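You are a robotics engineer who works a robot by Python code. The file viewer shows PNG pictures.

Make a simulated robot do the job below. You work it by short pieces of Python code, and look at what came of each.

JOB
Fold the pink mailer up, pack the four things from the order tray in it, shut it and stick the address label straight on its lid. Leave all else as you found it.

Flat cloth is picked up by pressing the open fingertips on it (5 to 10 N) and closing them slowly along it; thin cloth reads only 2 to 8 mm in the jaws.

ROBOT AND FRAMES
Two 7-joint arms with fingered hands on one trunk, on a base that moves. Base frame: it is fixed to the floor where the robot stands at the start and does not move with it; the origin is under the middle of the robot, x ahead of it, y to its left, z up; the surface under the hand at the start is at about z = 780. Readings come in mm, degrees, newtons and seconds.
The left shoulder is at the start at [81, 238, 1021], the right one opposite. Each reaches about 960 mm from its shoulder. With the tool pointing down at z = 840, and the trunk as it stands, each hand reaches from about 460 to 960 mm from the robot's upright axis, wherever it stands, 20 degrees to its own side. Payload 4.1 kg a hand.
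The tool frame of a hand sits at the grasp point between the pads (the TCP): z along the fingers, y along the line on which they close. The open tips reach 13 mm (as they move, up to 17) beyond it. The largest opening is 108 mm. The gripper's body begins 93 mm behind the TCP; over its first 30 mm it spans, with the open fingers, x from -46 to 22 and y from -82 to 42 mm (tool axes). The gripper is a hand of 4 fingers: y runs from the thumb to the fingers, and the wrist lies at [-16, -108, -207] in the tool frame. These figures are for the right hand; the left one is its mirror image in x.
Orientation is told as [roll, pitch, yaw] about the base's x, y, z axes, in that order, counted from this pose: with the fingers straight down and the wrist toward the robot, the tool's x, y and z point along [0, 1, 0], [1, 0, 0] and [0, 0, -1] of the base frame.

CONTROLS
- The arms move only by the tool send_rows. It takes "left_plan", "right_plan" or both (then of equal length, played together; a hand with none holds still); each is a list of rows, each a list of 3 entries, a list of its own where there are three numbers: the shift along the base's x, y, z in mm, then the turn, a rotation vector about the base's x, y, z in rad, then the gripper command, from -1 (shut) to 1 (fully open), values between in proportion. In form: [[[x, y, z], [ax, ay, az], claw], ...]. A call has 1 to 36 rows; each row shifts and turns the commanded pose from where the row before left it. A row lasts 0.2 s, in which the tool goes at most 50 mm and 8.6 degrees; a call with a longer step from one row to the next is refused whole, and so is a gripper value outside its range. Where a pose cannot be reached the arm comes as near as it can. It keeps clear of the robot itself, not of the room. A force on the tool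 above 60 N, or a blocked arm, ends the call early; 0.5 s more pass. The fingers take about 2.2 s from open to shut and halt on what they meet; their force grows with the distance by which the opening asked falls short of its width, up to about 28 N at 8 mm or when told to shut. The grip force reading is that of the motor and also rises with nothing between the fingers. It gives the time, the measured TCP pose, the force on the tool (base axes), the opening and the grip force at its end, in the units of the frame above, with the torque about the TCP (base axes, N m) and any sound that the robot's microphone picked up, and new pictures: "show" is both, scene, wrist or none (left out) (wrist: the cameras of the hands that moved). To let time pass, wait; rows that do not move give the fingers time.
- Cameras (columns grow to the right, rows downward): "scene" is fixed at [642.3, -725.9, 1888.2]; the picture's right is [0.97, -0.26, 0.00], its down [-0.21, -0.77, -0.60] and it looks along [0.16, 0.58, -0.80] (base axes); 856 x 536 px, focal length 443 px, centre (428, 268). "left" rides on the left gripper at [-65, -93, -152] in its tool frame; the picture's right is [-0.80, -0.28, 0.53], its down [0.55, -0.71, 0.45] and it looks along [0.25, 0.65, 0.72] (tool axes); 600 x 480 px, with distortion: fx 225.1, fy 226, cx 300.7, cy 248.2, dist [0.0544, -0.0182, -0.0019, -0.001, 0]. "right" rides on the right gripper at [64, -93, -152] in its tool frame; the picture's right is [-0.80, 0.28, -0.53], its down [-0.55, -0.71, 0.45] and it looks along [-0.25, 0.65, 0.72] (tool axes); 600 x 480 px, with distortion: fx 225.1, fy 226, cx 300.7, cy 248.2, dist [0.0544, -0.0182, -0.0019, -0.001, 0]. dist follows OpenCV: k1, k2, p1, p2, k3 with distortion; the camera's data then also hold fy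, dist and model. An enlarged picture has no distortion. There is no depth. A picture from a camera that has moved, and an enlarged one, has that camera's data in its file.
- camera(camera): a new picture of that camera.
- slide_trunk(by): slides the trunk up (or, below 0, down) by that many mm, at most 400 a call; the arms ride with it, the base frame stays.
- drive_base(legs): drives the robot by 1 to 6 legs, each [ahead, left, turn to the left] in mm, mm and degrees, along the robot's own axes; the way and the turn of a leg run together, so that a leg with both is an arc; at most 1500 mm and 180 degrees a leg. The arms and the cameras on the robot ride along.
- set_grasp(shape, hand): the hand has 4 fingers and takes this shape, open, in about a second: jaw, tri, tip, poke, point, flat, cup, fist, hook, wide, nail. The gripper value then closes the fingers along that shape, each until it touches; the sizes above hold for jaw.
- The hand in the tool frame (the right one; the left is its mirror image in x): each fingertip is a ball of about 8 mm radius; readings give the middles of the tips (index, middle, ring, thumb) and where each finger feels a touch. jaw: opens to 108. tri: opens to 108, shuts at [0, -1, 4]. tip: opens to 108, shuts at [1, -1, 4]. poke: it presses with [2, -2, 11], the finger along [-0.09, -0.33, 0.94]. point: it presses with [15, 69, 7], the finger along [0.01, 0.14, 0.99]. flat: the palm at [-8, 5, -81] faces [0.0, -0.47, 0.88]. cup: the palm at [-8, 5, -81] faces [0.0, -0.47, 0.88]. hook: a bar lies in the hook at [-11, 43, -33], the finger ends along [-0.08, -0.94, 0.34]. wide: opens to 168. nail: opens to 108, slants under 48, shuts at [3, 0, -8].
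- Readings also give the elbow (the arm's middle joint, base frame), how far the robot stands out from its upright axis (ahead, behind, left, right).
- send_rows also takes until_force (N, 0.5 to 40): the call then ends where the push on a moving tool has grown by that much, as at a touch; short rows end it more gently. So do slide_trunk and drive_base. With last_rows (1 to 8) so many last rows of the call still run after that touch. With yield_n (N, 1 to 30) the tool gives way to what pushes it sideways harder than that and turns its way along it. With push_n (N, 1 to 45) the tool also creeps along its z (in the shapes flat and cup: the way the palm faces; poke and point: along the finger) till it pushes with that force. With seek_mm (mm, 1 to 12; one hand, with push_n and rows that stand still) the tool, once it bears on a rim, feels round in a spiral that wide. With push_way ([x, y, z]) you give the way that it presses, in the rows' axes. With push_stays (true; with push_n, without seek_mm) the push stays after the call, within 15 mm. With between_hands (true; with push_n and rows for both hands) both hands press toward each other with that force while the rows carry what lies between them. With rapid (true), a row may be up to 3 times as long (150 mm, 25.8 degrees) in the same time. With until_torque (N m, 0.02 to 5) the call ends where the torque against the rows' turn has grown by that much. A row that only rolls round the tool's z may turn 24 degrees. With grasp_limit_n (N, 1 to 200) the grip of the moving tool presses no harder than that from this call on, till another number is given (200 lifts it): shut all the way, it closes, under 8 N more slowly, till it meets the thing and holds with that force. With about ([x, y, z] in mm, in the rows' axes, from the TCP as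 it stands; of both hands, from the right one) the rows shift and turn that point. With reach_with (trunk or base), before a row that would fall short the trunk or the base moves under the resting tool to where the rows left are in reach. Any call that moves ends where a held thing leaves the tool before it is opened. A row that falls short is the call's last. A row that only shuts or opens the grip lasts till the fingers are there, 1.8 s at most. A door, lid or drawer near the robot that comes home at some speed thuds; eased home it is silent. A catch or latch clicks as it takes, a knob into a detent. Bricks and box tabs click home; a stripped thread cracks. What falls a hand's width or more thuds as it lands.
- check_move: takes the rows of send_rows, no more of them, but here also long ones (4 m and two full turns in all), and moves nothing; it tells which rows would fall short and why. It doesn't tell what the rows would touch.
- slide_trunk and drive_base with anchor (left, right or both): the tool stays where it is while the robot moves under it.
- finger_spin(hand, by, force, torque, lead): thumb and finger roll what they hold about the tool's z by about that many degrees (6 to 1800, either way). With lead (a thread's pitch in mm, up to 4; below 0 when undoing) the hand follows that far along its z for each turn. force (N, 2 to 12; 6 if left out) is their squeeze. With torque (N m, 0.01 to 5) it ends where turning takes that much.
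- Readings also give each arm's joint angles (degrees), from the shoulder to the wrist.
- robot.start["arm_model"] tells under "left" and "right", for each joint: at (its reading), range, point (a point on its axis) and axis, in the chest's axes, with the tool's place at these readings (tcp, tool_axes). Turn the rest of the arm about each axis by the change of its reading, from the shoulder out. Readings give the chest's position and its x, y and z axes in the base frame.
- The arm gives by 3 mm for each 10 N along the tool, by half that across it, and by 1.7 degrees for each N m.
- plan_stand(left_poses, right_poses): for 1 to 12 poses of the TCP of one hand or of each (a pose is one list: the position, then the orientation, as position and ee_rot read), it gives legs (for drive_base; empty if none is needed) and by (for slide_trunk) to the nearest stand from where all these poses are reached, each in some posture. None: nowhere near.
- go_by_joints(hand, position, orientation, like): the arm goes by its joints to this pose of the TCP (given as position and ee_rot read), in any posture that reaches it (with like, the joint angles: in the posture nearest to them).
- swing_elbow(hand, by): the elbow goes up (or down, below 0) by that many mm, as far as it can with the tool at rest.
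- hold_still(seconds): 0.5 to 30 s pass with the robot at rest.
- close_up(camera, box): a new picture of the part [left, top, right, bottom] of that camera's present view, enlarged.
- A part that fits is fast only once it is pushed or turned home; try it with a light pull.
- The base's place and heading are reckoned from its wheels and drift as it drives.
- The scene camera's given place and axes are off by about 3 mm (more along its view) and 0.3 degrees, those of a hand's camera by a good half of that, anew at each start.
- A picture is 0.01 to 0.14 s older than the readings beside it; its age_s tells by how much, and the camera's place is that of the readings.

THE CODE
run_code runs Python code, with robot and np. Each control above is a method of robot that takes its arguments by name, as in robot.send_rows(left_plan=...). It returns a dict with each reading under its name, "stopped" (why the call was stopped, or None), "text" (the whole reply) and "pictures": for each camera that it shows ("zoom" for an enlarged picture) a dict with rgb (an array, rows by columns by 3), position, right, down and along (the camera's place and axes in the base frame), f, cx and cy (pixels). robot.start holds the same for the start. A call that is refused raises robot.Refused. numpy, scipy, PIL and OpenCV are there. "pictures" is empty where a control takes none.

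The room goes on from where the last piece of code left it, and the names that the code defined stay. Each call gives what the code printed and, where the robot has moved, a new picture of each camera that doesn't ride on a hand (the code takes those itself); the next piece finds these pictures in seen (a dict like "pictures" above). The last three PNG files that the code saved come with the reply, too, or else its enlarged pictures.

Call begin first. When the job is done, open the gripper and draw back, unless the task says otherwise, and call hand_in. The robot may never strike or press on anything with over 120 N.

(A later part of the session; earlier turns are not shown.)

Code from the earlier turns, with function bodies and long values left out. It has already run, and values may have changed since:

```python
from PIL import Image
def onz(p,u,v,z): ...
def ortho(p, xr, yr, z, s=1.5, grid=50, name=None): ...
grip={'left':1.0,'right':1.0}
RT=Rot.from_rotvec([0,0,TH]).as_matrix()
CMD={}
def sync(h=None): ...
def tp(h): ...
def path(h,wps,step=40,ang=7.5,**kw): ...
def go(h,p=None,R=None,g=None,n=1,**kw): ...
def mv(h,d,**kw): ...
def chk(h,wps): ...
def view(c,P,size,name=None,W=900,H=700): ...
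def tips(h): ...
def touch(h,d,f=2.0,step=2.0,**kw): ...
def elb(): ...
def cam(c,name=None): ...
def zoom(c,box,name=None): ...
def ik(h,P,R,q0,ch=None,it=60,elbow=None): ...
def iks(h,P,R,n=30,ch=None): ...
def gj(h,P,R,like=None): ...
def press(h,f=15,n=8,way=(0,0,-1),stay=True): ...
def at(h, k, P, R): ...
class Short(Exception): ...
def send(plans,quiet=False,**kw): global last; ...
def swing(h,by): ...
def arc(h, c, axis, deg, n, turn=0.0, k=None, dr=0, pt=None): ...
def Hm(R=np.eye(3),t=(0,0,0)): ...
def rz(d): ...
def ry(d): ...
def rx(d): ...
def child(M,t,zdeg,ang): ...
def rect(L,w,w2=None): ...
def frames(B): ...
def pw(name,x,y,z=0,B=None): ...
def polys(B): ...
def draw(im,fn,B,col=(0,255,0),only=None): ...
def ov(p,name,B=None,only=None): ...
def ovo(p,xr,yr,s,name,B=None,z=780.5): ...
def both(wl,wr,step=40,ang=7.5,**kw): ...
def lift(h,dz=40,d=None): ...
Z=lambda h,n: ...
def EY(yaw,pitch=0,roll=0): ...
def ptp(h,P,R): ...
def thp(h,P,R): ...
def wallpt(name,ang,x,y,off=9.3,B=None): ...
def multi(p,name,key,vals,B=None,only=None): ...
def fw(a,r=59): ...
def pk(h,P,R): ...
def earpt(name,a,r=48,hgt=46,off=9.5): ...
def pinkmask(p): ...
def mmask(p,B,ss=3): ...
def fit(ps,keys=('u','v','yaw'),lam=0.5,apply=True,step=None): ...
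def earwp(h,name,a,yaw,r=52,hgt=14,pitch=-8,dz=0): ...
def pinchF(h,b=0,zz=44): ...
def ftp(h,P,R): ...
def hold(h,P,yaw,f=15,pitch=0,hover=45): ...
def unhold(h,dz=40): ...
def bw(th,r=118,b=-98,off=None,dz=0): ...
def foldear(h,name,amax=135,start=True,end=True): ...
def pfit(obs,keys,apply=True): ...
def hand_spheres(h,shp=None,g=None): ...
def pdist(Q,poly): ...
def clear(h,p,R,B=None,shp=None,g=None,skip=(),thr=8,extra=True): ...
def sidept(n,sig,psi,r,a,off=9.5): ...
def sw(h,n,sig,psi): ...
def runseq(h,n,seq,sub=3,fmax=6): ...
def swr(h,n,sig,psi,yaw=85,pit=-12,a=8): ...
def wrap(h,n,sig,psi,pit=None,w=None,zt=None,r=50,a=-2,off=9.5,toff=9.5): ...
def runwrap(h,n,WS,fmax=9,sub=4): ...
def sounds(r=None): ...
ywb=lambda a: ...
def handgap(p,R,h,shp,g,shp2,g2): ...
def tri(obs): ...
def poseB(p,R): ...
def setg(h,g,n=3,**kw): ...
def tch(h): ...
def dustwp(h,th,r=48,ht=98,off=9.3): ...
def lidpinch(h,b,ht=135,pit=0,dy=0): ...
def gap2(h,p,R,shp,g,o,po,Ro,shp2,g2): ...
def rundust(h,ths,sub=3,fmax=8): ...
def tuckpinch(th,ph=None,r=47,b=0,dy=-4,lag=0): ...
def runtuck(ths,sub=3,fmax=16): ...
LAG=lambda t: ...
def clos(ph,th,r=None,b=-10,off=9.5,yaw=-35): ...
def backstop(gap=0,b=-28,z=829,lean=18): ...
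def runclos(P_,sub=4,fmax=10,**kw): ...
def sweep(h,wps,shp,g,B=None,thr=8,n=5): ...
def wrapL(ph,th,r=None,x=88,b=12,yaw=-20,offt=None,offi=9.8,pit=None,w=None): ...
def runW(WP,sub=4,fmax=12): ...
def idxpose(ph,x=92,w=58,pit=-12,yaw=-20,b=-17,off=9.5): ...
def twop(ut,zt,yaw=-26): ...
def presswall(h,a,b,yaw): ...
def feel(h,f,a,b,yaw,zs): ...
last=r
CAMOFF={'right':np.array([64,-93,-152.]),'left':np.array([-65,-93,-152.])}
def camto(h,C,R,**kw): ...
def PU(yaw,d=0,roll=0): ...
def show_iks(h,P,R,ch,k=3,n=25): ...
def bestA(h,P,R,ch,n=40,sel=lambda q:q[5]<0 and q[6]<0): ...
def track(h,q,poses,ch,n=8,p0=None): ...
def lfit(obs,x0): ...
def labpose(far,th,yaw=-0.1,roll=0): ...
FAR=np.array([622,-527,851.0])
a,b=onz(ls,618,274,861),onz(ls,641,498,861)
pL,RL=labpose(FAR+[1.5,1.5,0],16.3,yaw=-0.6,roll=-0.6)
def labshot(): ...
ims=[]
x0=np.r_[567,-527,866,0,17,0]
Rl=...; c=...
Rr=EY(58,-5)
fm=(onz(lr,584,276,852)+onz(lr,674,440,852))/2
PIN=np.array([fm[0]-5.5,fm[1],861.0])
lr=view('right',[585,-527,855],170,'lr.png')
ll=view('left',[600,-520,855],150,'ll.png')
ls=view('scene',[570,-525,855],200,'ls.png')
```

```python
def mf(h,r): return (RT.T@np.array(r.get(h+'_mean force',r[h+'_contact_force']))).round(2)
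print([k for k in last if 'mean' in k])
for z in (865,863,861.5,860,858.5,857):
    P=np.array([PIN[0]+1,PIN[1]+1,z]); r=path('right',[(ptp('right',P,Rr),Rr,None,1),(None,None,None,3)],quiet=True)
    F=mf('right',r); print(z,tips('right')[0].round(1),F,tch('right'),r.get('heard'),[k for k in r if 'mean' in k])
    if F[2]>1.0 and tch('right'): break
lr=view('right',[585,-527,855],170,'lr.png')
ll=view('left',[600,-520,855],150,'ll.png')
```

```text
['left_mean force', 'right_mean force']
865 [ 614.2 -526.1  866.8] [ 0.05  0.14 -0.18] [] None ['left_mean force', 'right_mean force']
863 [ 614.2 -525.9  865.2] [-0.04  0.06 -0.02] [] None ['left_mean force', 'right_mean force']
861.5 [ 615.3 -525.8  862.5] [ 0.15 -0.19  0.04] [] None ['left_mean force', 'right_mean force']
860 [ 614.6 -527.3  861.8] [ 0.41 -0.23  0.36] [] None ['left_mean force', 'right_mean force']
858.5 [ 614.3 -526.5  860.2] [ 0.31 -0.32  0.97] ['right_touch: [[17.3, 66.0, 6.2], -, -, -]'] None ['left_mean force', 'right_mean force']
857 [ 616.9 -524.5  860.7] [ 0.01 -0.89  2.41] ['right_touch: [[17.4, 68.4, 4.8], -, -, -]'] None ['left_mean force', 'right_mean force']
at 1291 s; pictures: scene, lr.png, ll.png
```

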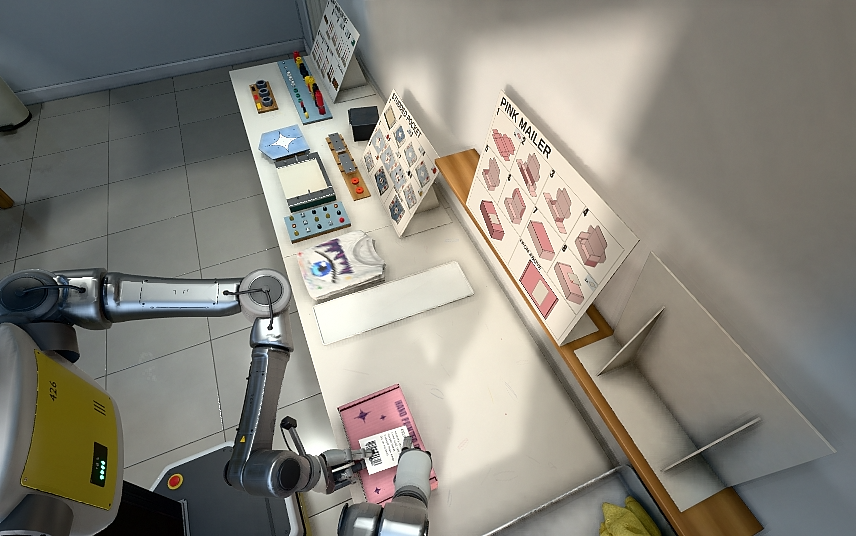

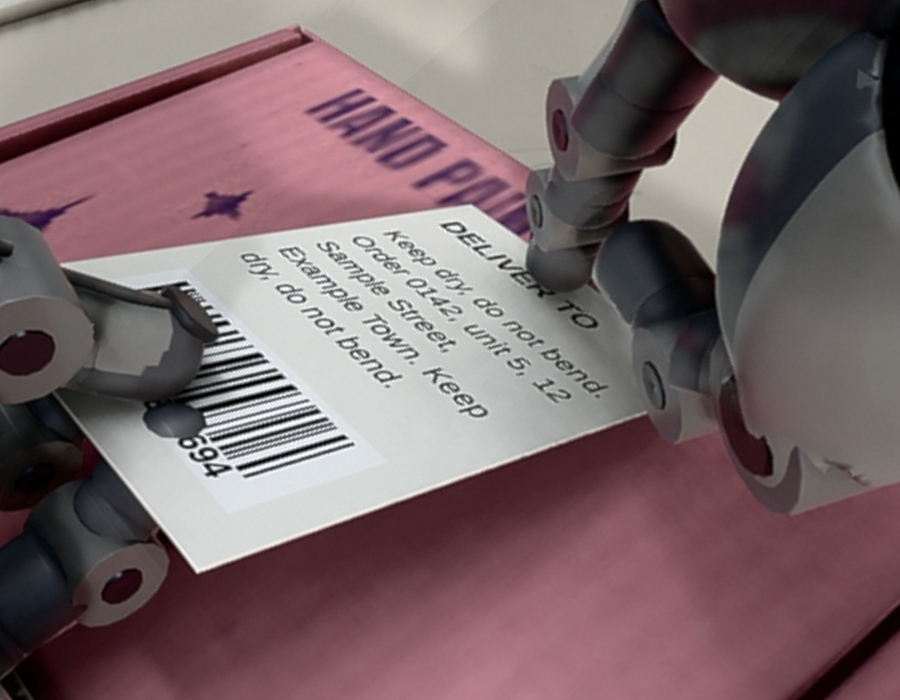

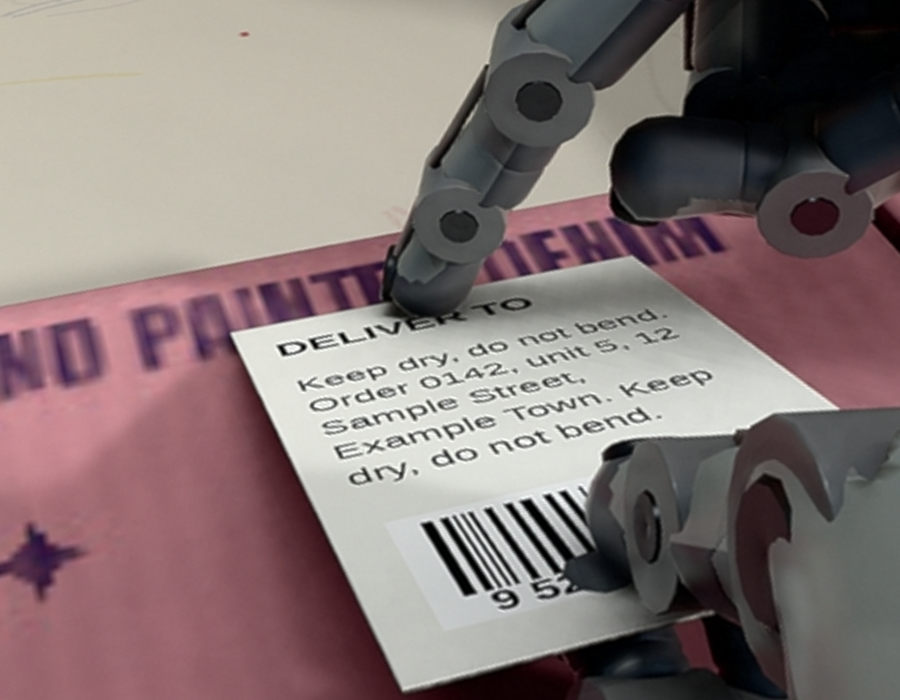

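```python
r=send({'left':[[[0,0,0.7],[0,0,0],-0.8] for i in range(3)]+[[[0,0,0],[0,0,0],-0.8] for i in range(4)]})
print(mf('left',r),mf('right',r),tips('left').round(1),r.get('heard'))
lr=view('right',[560,-527,860],170,'lr.png')
ll=view('left',[580,-520,855],190,'ll.png')
```

```text
L p [ 522.  -525.1  887. ] e [   4.6   69.3 -175.5] F [ 3.3  1.3 14.3] w 11.6 gf 0.0 q [78, 8, -91, 106, 42, -92, -61] so 622.0
    left_touch: [-, [9.0, 44.1, -18.7], -, -]
[ 2.72  0.33 13.01] [0.47 0.05 2.24] [[ 521.  -516.4  873.7]
 [ 520.7 -535.7  873.1]
 [ 468.6 -550.9  915.6]
 [ 529.2 -524.   899.1]] None
at 1294 s; pictures: scene, lr.png, ll.png
```

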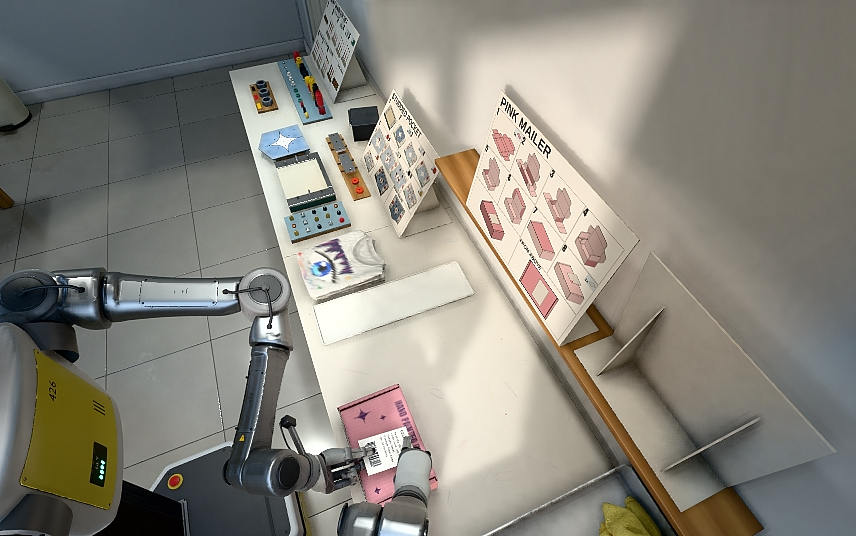

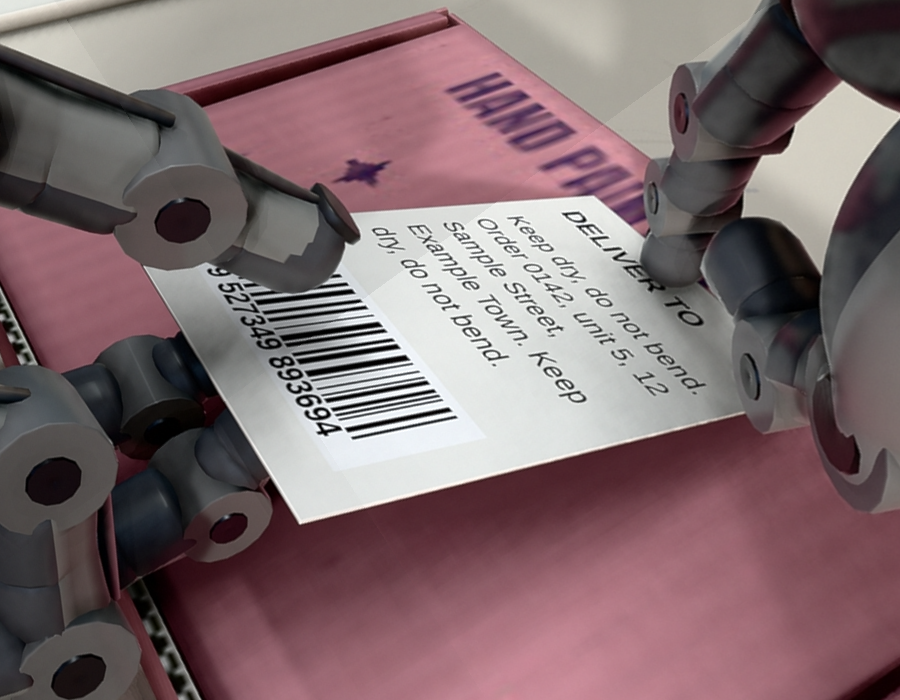

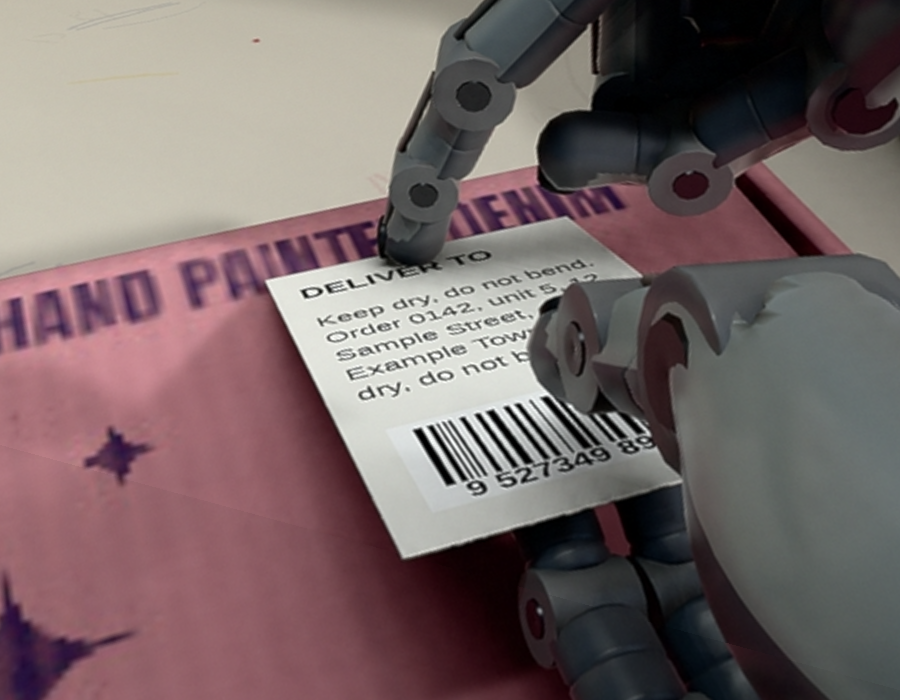

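```python
for i in range(5):
    r=path('left',[(CMD['left'][0]+[0,0,2.5],None,None,1),(None,None,None,3)],quiet=True)
    F=mf('left',r); print(tp('left')[0].round(1),F,mf('right',r),tch('left'),r.get('heard'))
    if F[2]<0.8: break
r=path('left',[(CMD['left'][0]+[0,0,1.5],None,None,1),(None,None,None,3)]); print(mf('left',r),mf('right',r))
lr=view('right',[540,-527,860],200,'lr.png')
```

```text
[ 522.3 -525.4  885.6] [ 2.16  0.9  11.44] [0.27 0.04 2.06] ['left_touch: [-, [7.9, 47.5, -19.0], -, -]'] None
[ 522.4 -525.6  888.6] [1.52 0.67 5.98] [0.07 0.05 2.05] ['left_touch: [-, [8.7, 48.3, -18.9], -, -]'] None
[ 522.3 -527.   889.8] [-0.03  0.38  0.24] [-0.39 -0.17  1.97] [] None
L p [ 521.3 -524.6  891.7] e [   3.7   69.8 -176.2] F [0.5 1.2 0.1] w 11.7 gf 0.0 q [79, 8, -91, 107, 42, -92, -61] so 623.0
[-0.15 -0.26 -0.11] [-0.08 -0.38  2.42]
at 1299 s; pictures: scene, lr.png
```

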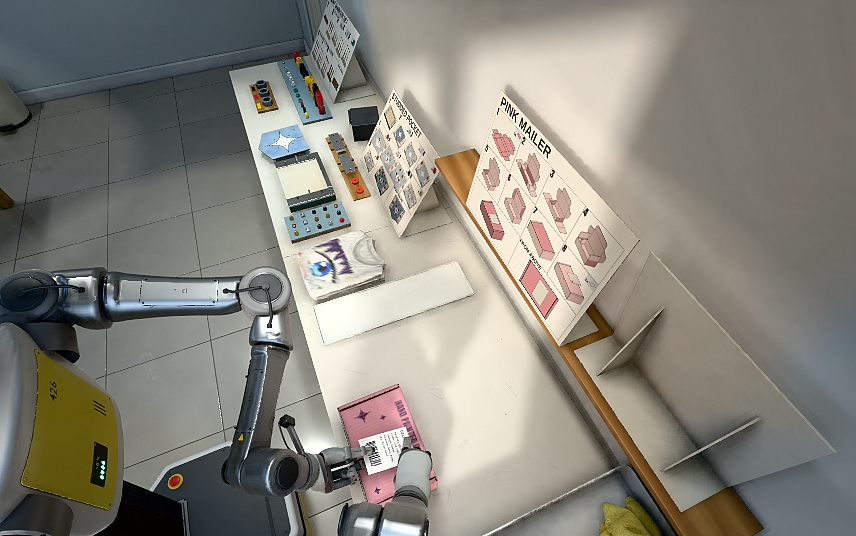

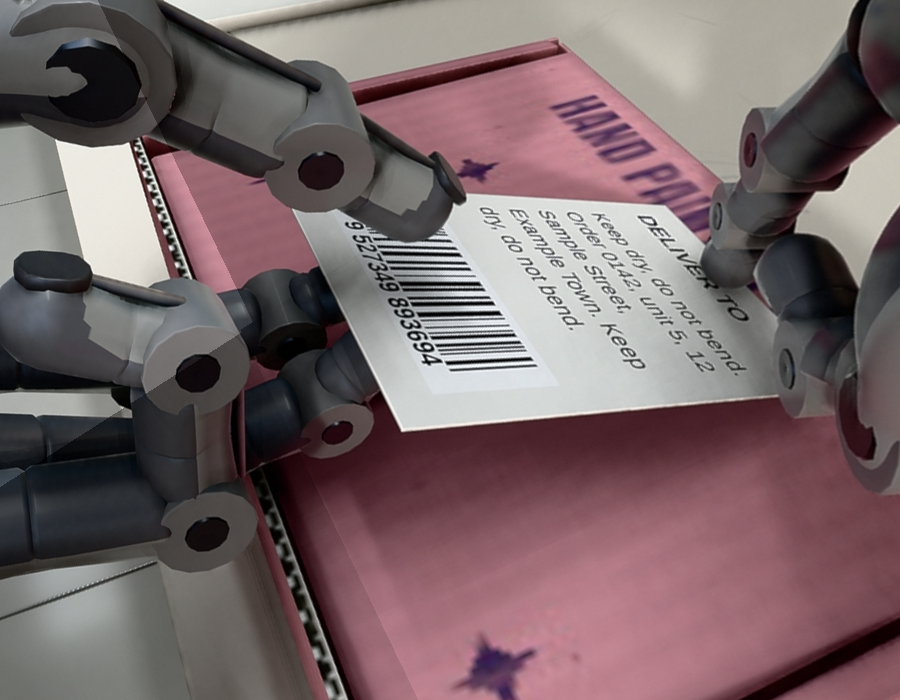

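```python
ims=[]
for d in ([-6,0,0.5],[-5,0,-0.5],[-5,0,-1],[-6,0,-1],[-8,0,0],[-10,0,0]):
    r=path('left',[(CMD['left'][0]+d,None,None,3),(None,None,None,2)],quiet=True)
    F=mf('left',r); print(tp('left')[0].round(1),F,mf('right',r),tch('left'),r.get('heard'))
    v=view('right',[550,-527,860],180,None,W=400,H=310); ims.append(v['rgb'])
    if np.linalg.norm(F)>3: break
while len(ims)<6: ims.append(ims[0]*0)
Image.fromarray(np.vstack([np.hstack(ims[:3]),np.hstack(ims[3:])])).save('m.png')
ls=view('scene',[560,-520,850],260,'ls.png')
```

```text
[ 517.1 -523.9  892. ] [ 0.15  0.31 -0.43] [ 0.23 -0.36  1.81] [] None
[ 510.8 -525.6  891.5] [0.41 0.37 0.03] [ 0.42 -0.87  2.38] [] None
[ 506.9 -526.1  890.2] [-0.03  0.08  0.23] [0.13 0.1  1.99] [] None
[ 499.3 -526.4  890. ] [-0.03 -0.17  0.16] [0.12 0.05 0.94] [] None
[ 491.5 -524.8  889.8] [-0.38  0.07  0.43] [-0.13  0.15 -0.03] [] None
[ 482.9 -526.2  890.1] [ 0.05 -0.26  0.13] [ 0.36  0.01 -0.22] [] None
at 1306 s; pictures: scene, m.png, ls.png
```

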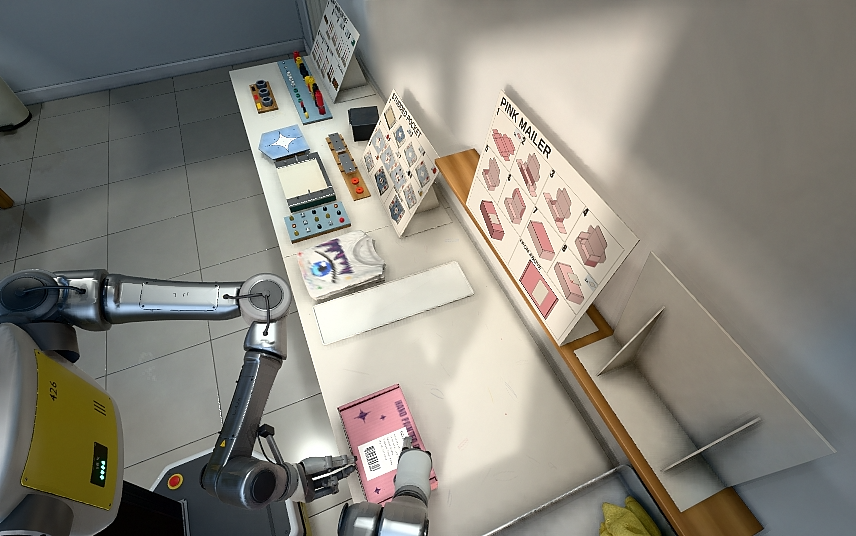

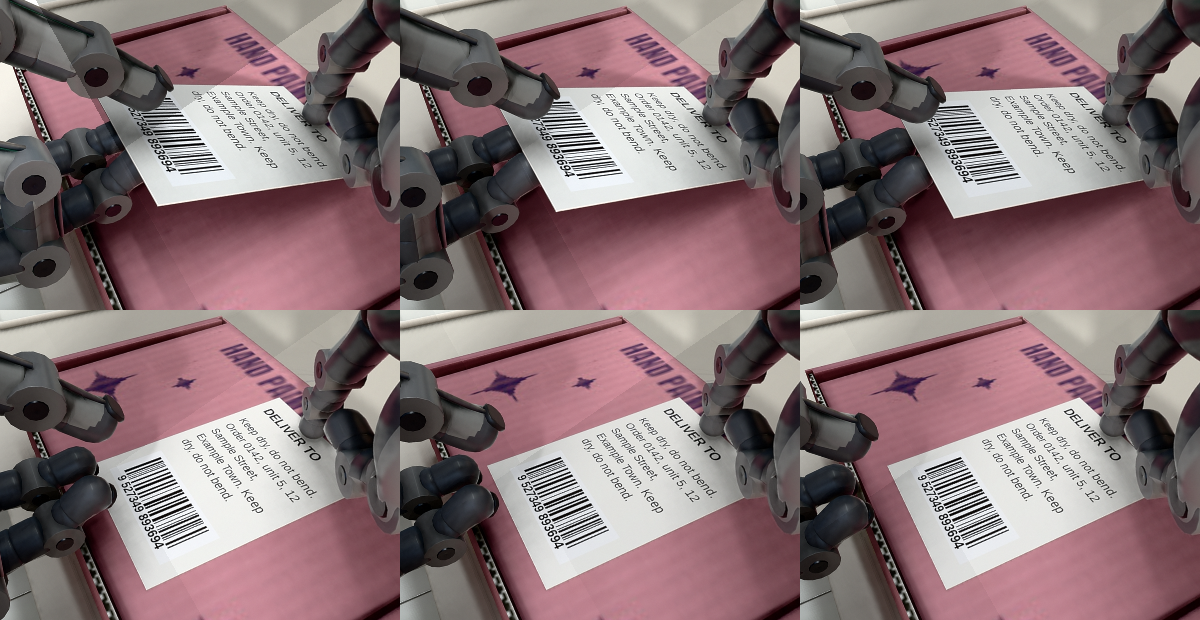

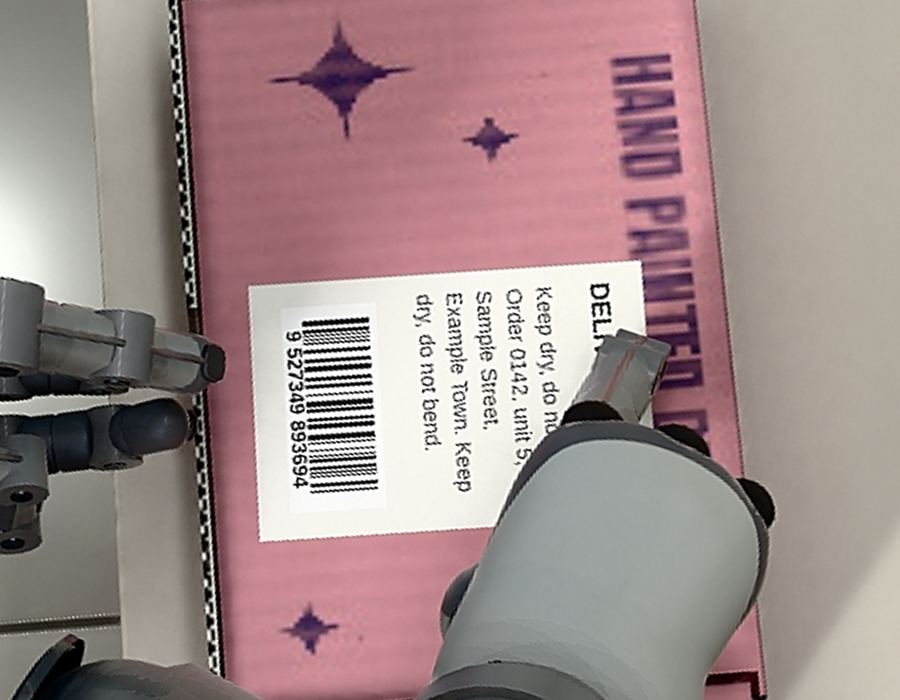

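```python
mv('right',[0,0,10],step=4,quiet=True)
path('left',[(CMD['left'][0]+[-5,0,35],None,None,2),(np.array([520,-330,960.]),PU(-10,21),None)],step=25)
go('right',ptp('right',[640,-600,930],Rr),Rr,step=15,quiet=True); mv('right',[0,0,0],n=2,quiet=True)
ls=view('scene',[560,-515,850],330,'ls.png',W=900,H=900)
lr=view('right',[565,-515,850],300,None)
ortho(ls,(465,655),(-645,-380),849,s=3.5,grid=500,name='o.png')
ortho(lr,(470,660),(-640,-375),849,s=3.5,grid=500,name='o2.png');
```

```text
L p [ 519.  -332.9  962.8] e [ -0.7  69.  169.3] F [0.2 0.3 0.1] w 11.7 gf 0.0 q [79, 42, -91, 139, 41, -87, -72] so 623.0
at 1312 s; pictures: scene, ls.png, o.png, o2.png
```

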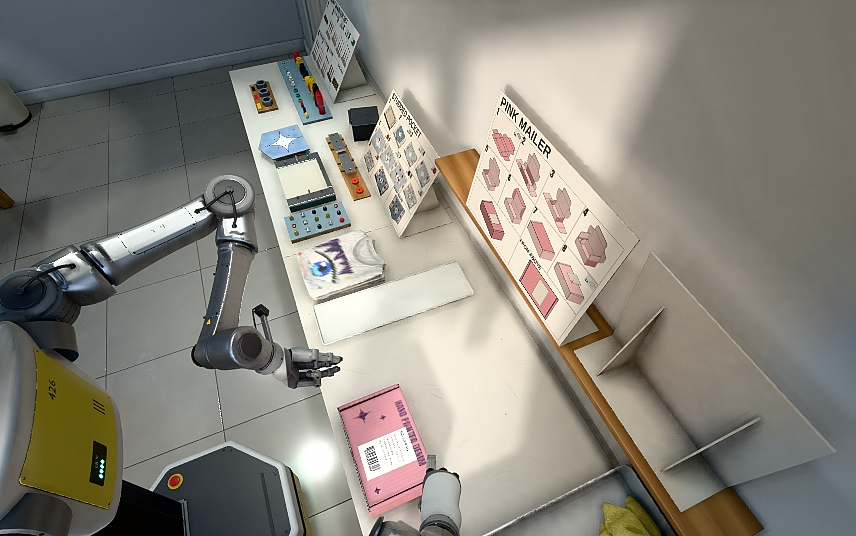

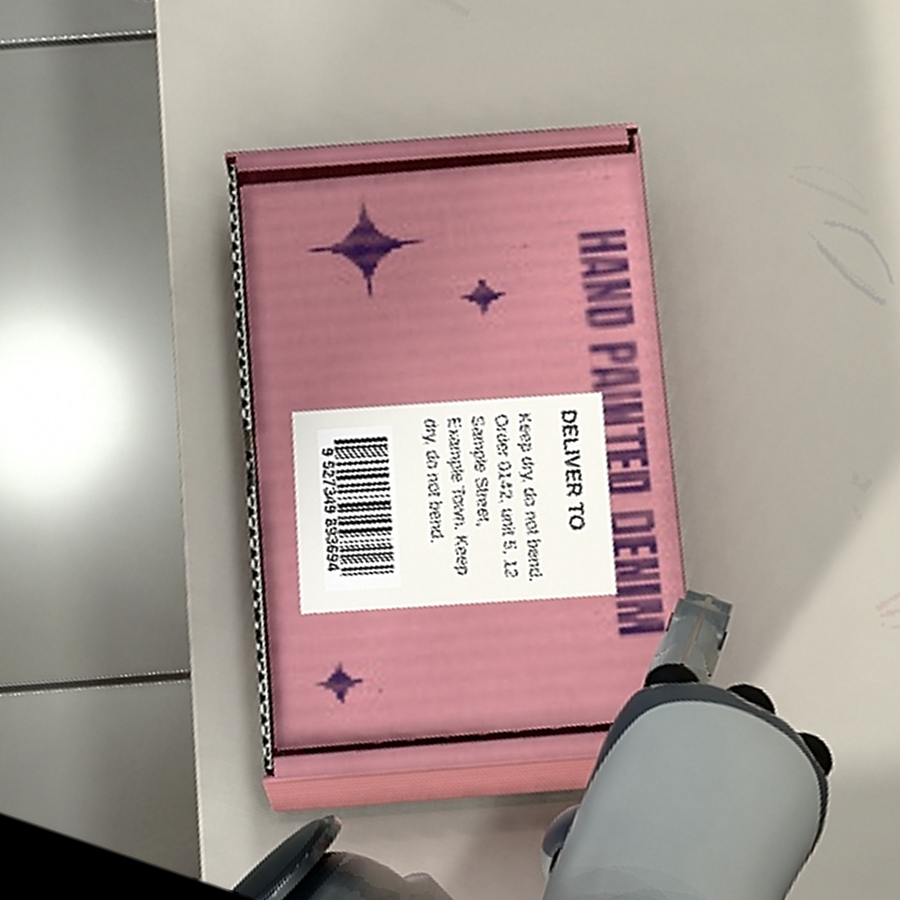

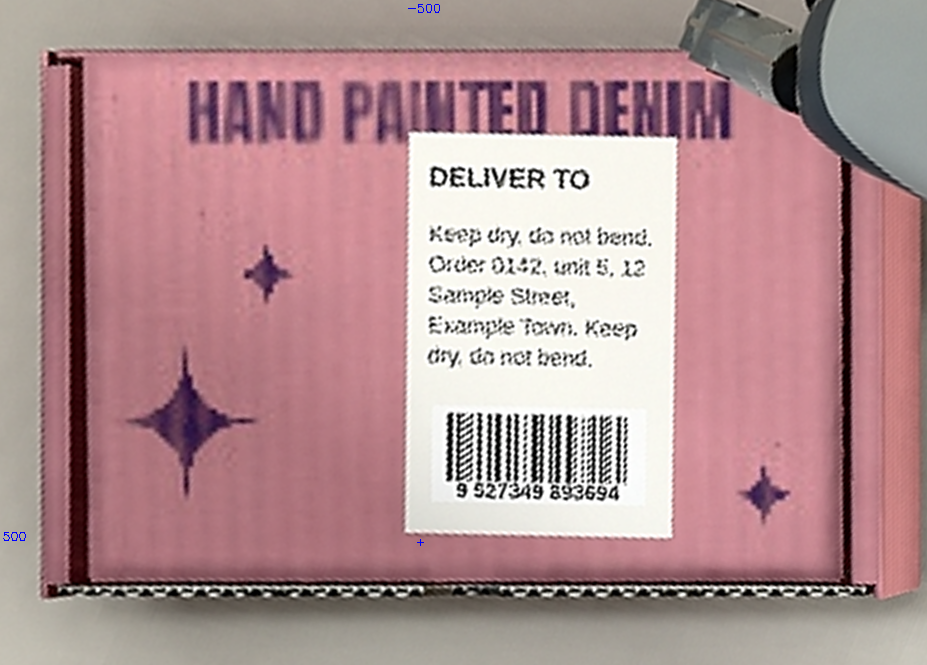

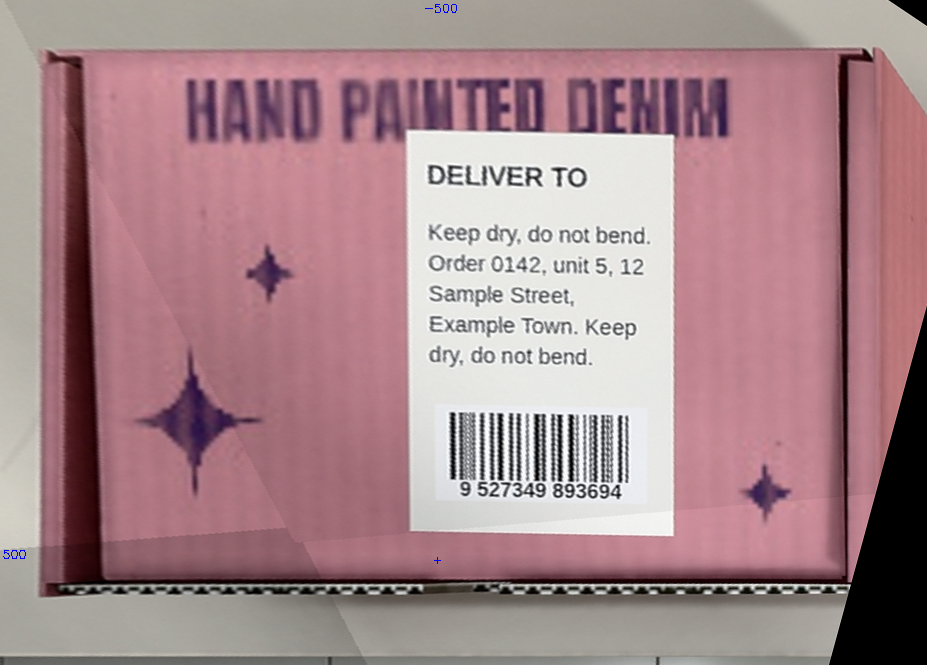

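```python
LCEN=np.array([565,-529.6])
def lidz(u): return 846+(u-491)*5.5/150
Rp=EY(45,8)
def dab(a,b,f=10,n=7):
    u,v=LCEN+[a,b]; P=np.array([u,v,lidz(u)+8.0])
    path('right',[(ptp('right',P+[0,0,14],Rp),Rp,None),(ptp('right',P+[0,0,5],Rp),Rp,None,2)],step=20,quiet=True)
    touch('right',[0,0,-12],1.5,step=1.5,quiet=True); t0=tips('right')[0]
    r=send({'right':[[[0,0,0],[0,0,0],grip['right']] for i in range(n)]},quiet=True,push_n=f,push_way=[0,0,-1])
    print((a,b),'touch',t0.round(1),'press',tips('right')[0].round(1),mf('right',r),tch('right'),r.get('heard'))
    mv('right',[0,0,12],step=4,quiet=True); sync('right')
    if tips('right')[0][2]<P[2]+8: mv('right',[0,0,8],quiet=True)
pts=[(0,0),(45,26),(45,-26),(-45,-26),(-45,26)]
wps=[(ptp('right',[LCEN[0]+a,LCEN[1]+b,860],Rp),Rp,None) for a,b in pts]
chk('right',wps)
for w in wps: print(clear('right',w[0],Rp,thr=15))
go('right',ptp('right',[565,-529.6,900],Rp),Rp,step=20); elb()
dab(0,0)
lr=view('right',[565,-525,850],250,None)
ortho(lr,(470,660),(-640,-375),849,s=3.5,grid=500,name='o2.png');
```

```text
every row is in reach
right 
['lid-idxtip 3']
['lid-idxtip 2']
['lid-idxtip 2']
['lid-idxtip 5']
['lid-idxtip 5']
R p [ 530.1 -585.6  909.1] e [-0.   7.8 45.1] F [-0.5  0.6  0.5] w 103.6 gf 0.0 q [68, 74, -82, 128, 64, -47, 33] so 626.0
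elbows [ 413.   16. 1184.] [ 284. -921. 1217.] [627.0, 289.0, 459.0, 626.0]
>> ["stopped in row 6 (right hand): the force on the tool changed by as much as was asked; the commanded pose now lies on the row's line, as far along as t"]
(0, 0) touch [ 567.2 -527.1  858.8] press [ 566.6 -527.2  855.4] [-1.08 -1.4   7.88] ['right_touch: [[10.9, 74.3, 6.2], -, -, -]'] None
at 1319 s; pictures: scene, o2.png
```

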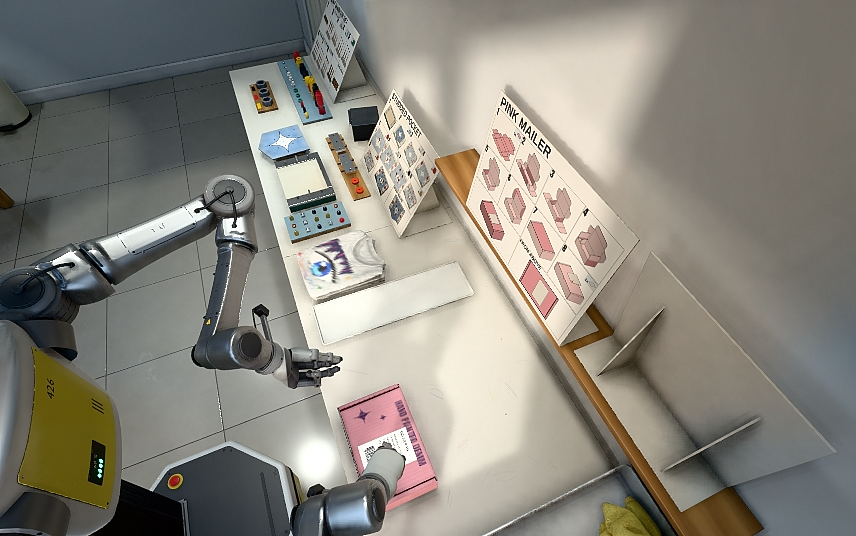

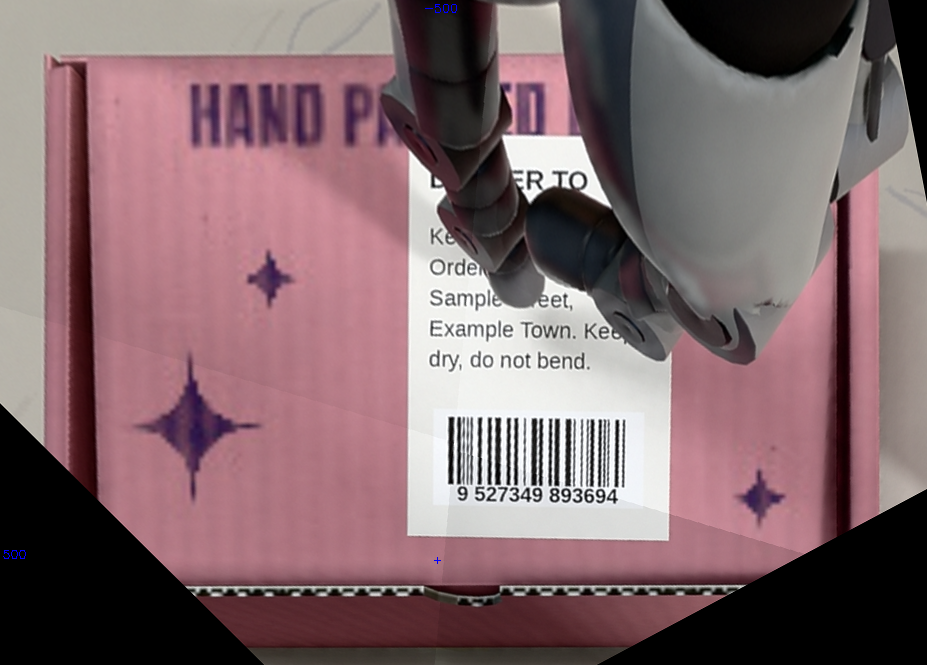

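```python
import io,contextlib
def qdab(*a,**k):
    s=io.StringIO()
    with contextlib.redirect_stdout(s): dab(*a,**k)
    print('\n'.join(l for l in s.getvalue().split('\n') if l and 'stopped in row' not in l))
LCEN=np.array([563.5,-531.0])
for a,b in [(44,26),(44,0),(44,-26),(0,-26),(-44,-26),(-44,0),(-44,26),(0,26)]:
    qdab(a,b,f=10,n=9)
qdab(0,0,f=13,n=12)
go('right',ptp('right',[640,-600,930],Rr),Rr,step=15,quiet=True); mv('right',[0,0,0],n=2,quiet=True)
ls=view('scene',[560,-515,850],330,'ls.png',W=900,H=900)
lr=view('right',[565,-515,850],300,None)
ortho(lr,(470,660),(-640,-375),849,s=3.5,grid=500,name='o2.png');
```

```text
(44, 26) touch [ 610.8 -505.6  856.4] press [ 609.8 -505.9  856.6] [-1.46 -2.51  8.81] ['right_touch: [[11.1, 74.7, 6.0], -, -, -]'] None
(44, 0) touch [ 610.  -530.6  858.5] press [ 608.9 -529.6  857.1] [-1.88 -1.41  8.66] ['right_touch: [[12.1, 73.5, 6.4], -, -, -]'] None
(44, -26) touch [ 607.8 -556.5  857.8] press [ 609.  -553.4  857.5] [-2.12 -2.14  8.47] ['right_touch: [[12.6, 73.6, 6.1], -, -, -]'] None
(0, -26) touch [ 565.1 -557.6  857.1] press [ 565.2 -557.5  857.9] [-1.39 -2.14  8.8 ] ['right_touch: [[12.4, 73.1, 6.1], -, -, -]'] None
!! off by right [-0.9 -3.  -5.2]
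(-44, -26) touch [ 520.7 -553.3  855.4] press [ 519.  -554.1  854.6] [-1.07 -1.72  8.78] ['right_touch: [[11.4, 73.4, 5.3], -, -, -]'] None
(-44, 0) touch [ 520.4 -529.9  855.3] press [ 520.9 -528.9  855. ] [-1.1  -2.5   8.57] ['right_touch: [[10.6, 73.3, 5.1], -, -, -]'] None
(-44, 26) touch [ 522.5 -506.8  855.6] press [ 521.1 -507.6  856.7] [-2.07 -2.04  8.94] ['right_touch: [[11.5, 74.6, 6.0], -, -, -]'] None
!! off by right [-0.2  1.1 -5.9]
(0, 26) touch [ 563.5 -505.3  857.7] press [ 564.3 -504.1  856.9] [-2.16 -2.03  8.36] ['right_touch: [[12.5, 74.3, 6.3], -, -, -]'] None
(0, 0) touch [ 564.8 -531.1  856.4] press [ 564.4 -530.2  856.8] [-2.58 -3.26 11.4 ] ['right_touch: [[12.0, 74.2, 4.6], -, -, -]'] None
!! off by right [ 1.7  2.  -6. ]
at 1383 s; pictures: scene, ls.png, o2.png
```

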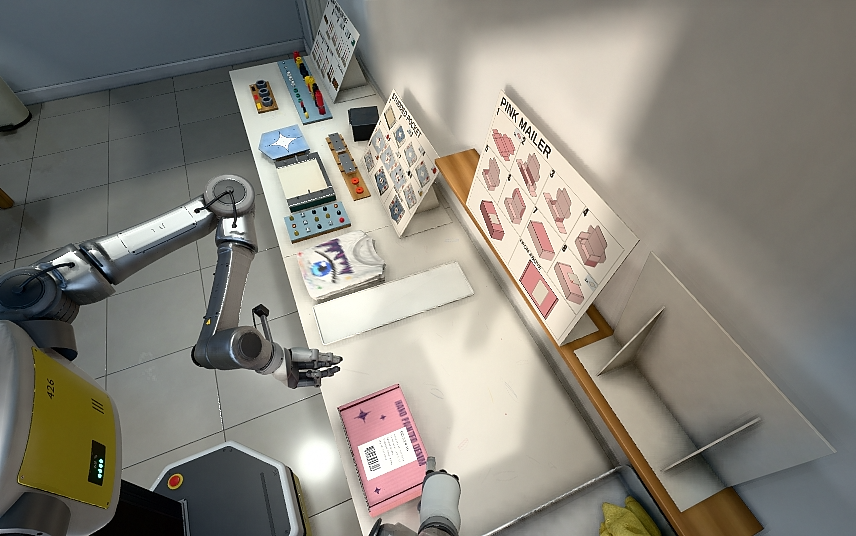

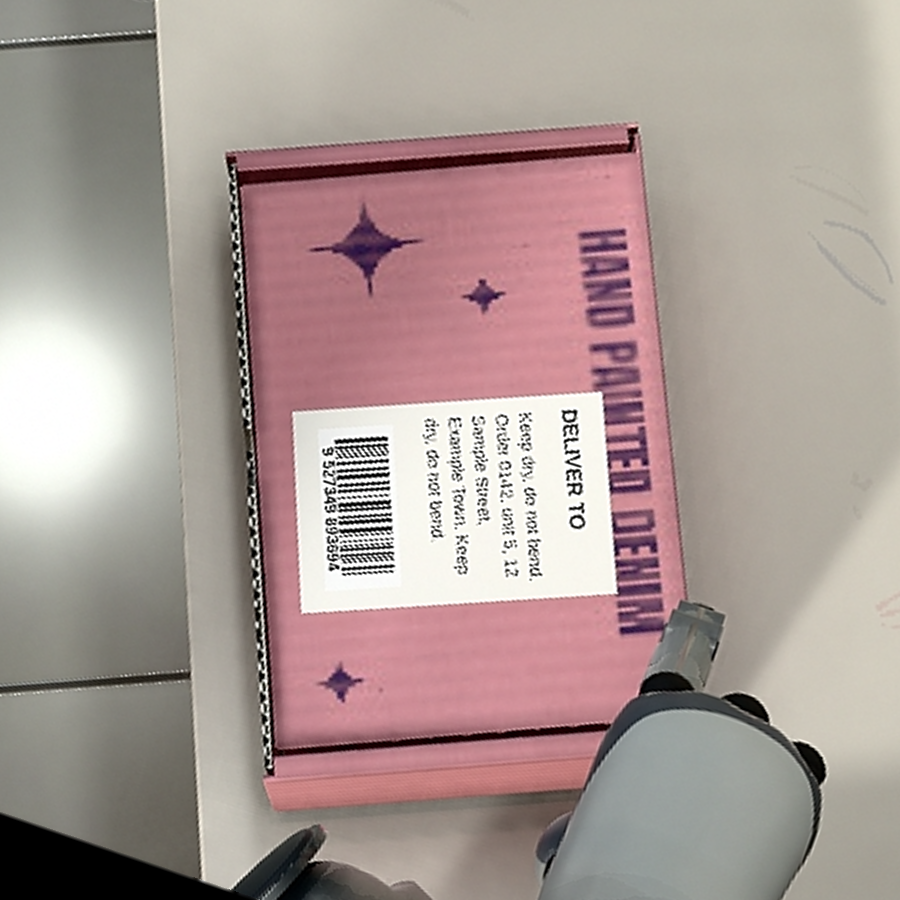

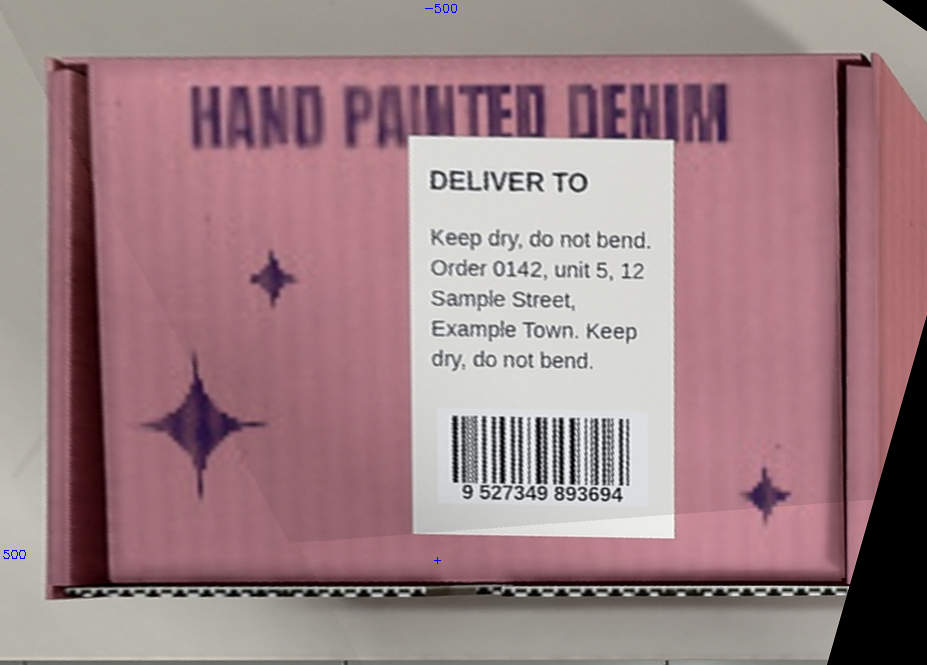

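```python
def scene_ortho(name=None):
    v=view('scene',[560,-515,850],330,None,W=900,H=900); return ortho(v,(465,655),(-645,-380),849,s=3.5,grid=500,name=name)
u,v=LCEN+[-40,12]; P=np.array([u,v,lidz(u)+8.0])
path('right',[(ptp('right',P+[0,0,45],Rp),Rp,None),(ptp('right',P+[0,0,14],Rp),Rp,None),(ptp('right',P+[0,0,5],Rp),Rp,None,2)],step=20,quiet=True)
touch('right',[0,0,-12],1.2,step=1.2,quiet=True)
r=send({'right':[[[0,0,0],[0,0,0],1] for i in range(3)]},quiet=True); print(mf('right',r),tips('right')[0].round(1),tch('right'))
for i in range(4):
    r=path('right',[(CMD['right'][0]+[0,-2,0],None,None,1),(None,None,None,2)],quiet=True); print(mf('right',r),tips('right')[0].round(1),tch('right'))
mv('right',[0,0,15],step=5,quiet=True)
go('right',ptp('right',[640,-600,930],Rr),Rr,step=15,quiet=True); mv('right',[0,0,0],n=2,quiet=True)
scene_ortho('o.png');
```

```text
>> ["stopped in row 7 (right hand): the force on the tool changed by as much as was asked; the commanded pose now lies on the row's line, as far along as t"]
[0.2  0.13 0.54] [ 523.  -519.2  855. ] []
[ 0.23 -0.15  0.19] [ 522.7 -521.6  856. ] []
[-0.24  0.25  1.46] [ 522.1 -522.8  857. ] ['right_touch: [[11.9, 73.1, 5.9], -, -, -]']
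[0.08 0.58 1.29] [ 523.1 -526.2  854.8] ['right_touch: [[13.9, 72.4, 6.7], -, -, -]']
[0.28 0.49 0.54] [ 523.2 -527.1  856.3] ['right_touch: [[13.0, 70.5, 6.1], -, -, -]']
at 1395 s; pictures: scene, o.png
```

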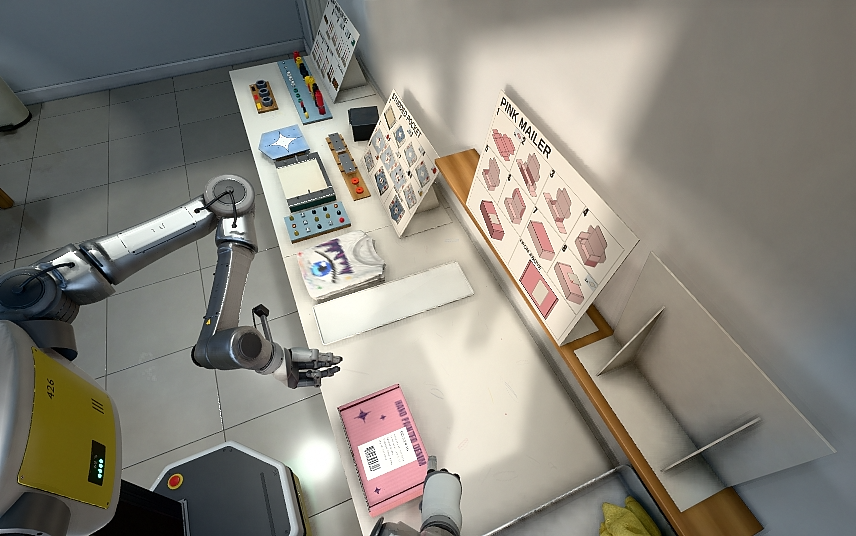

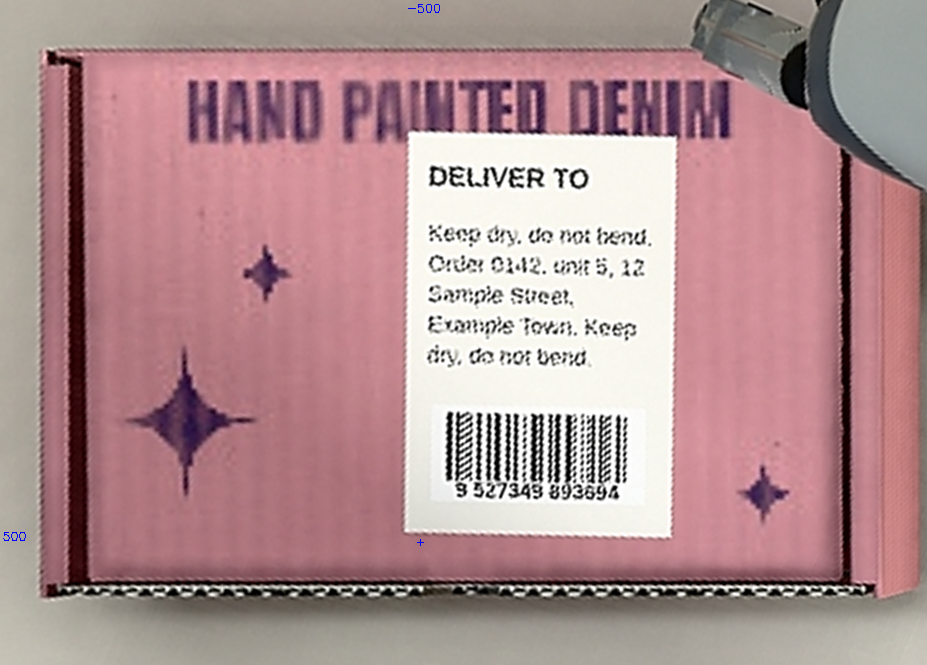

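```python
Rv=EY(10,-35); Cv=np.array([375,-622,965.]); Pv=Cv-Rv@CAMOFF['right']; print(Pv)
Rm=EY(30,-20)
wps=[(np.array([590,-670,950.]),Rm,None),(Pv,Rv,None,2)]
sweep('right',wps,'point',1)
r=chk('right',wps)
```

```text
[ 547.   -656.66  893.83]
every row is in reach
right
at 1395 s; pictures: scene
```

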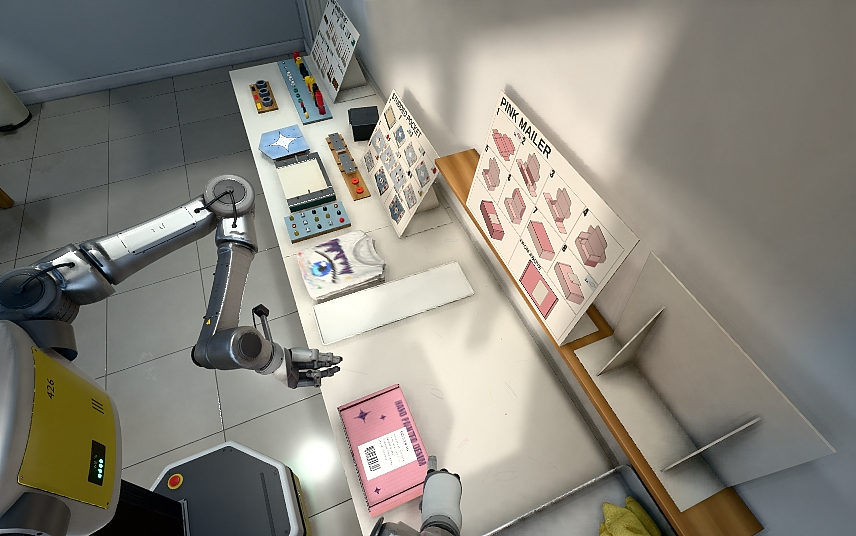

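```python
path('right',wps,step=20); mv('right',[0,0,0],n=2,quiet=True); elb()
cam('right','r.png')
eR=view('right',[490,-622,850],34,'eR.png')
```

```text
R p [ 547.3 -656.9  892.3] e [  0.  -34.9   9.9] F [ 0.5 -0.6 -0.2] w 0.0 gf 0.1 q [2, 55, -32, 127, -15, -42, 67] so 629.0
elbows [ 415.   14. 1182.] [  81. -914.  958.] [640.0, 289.0, 459.0, 629.0]
at 1398 s; pictures: scene, r.png, eR.png
```

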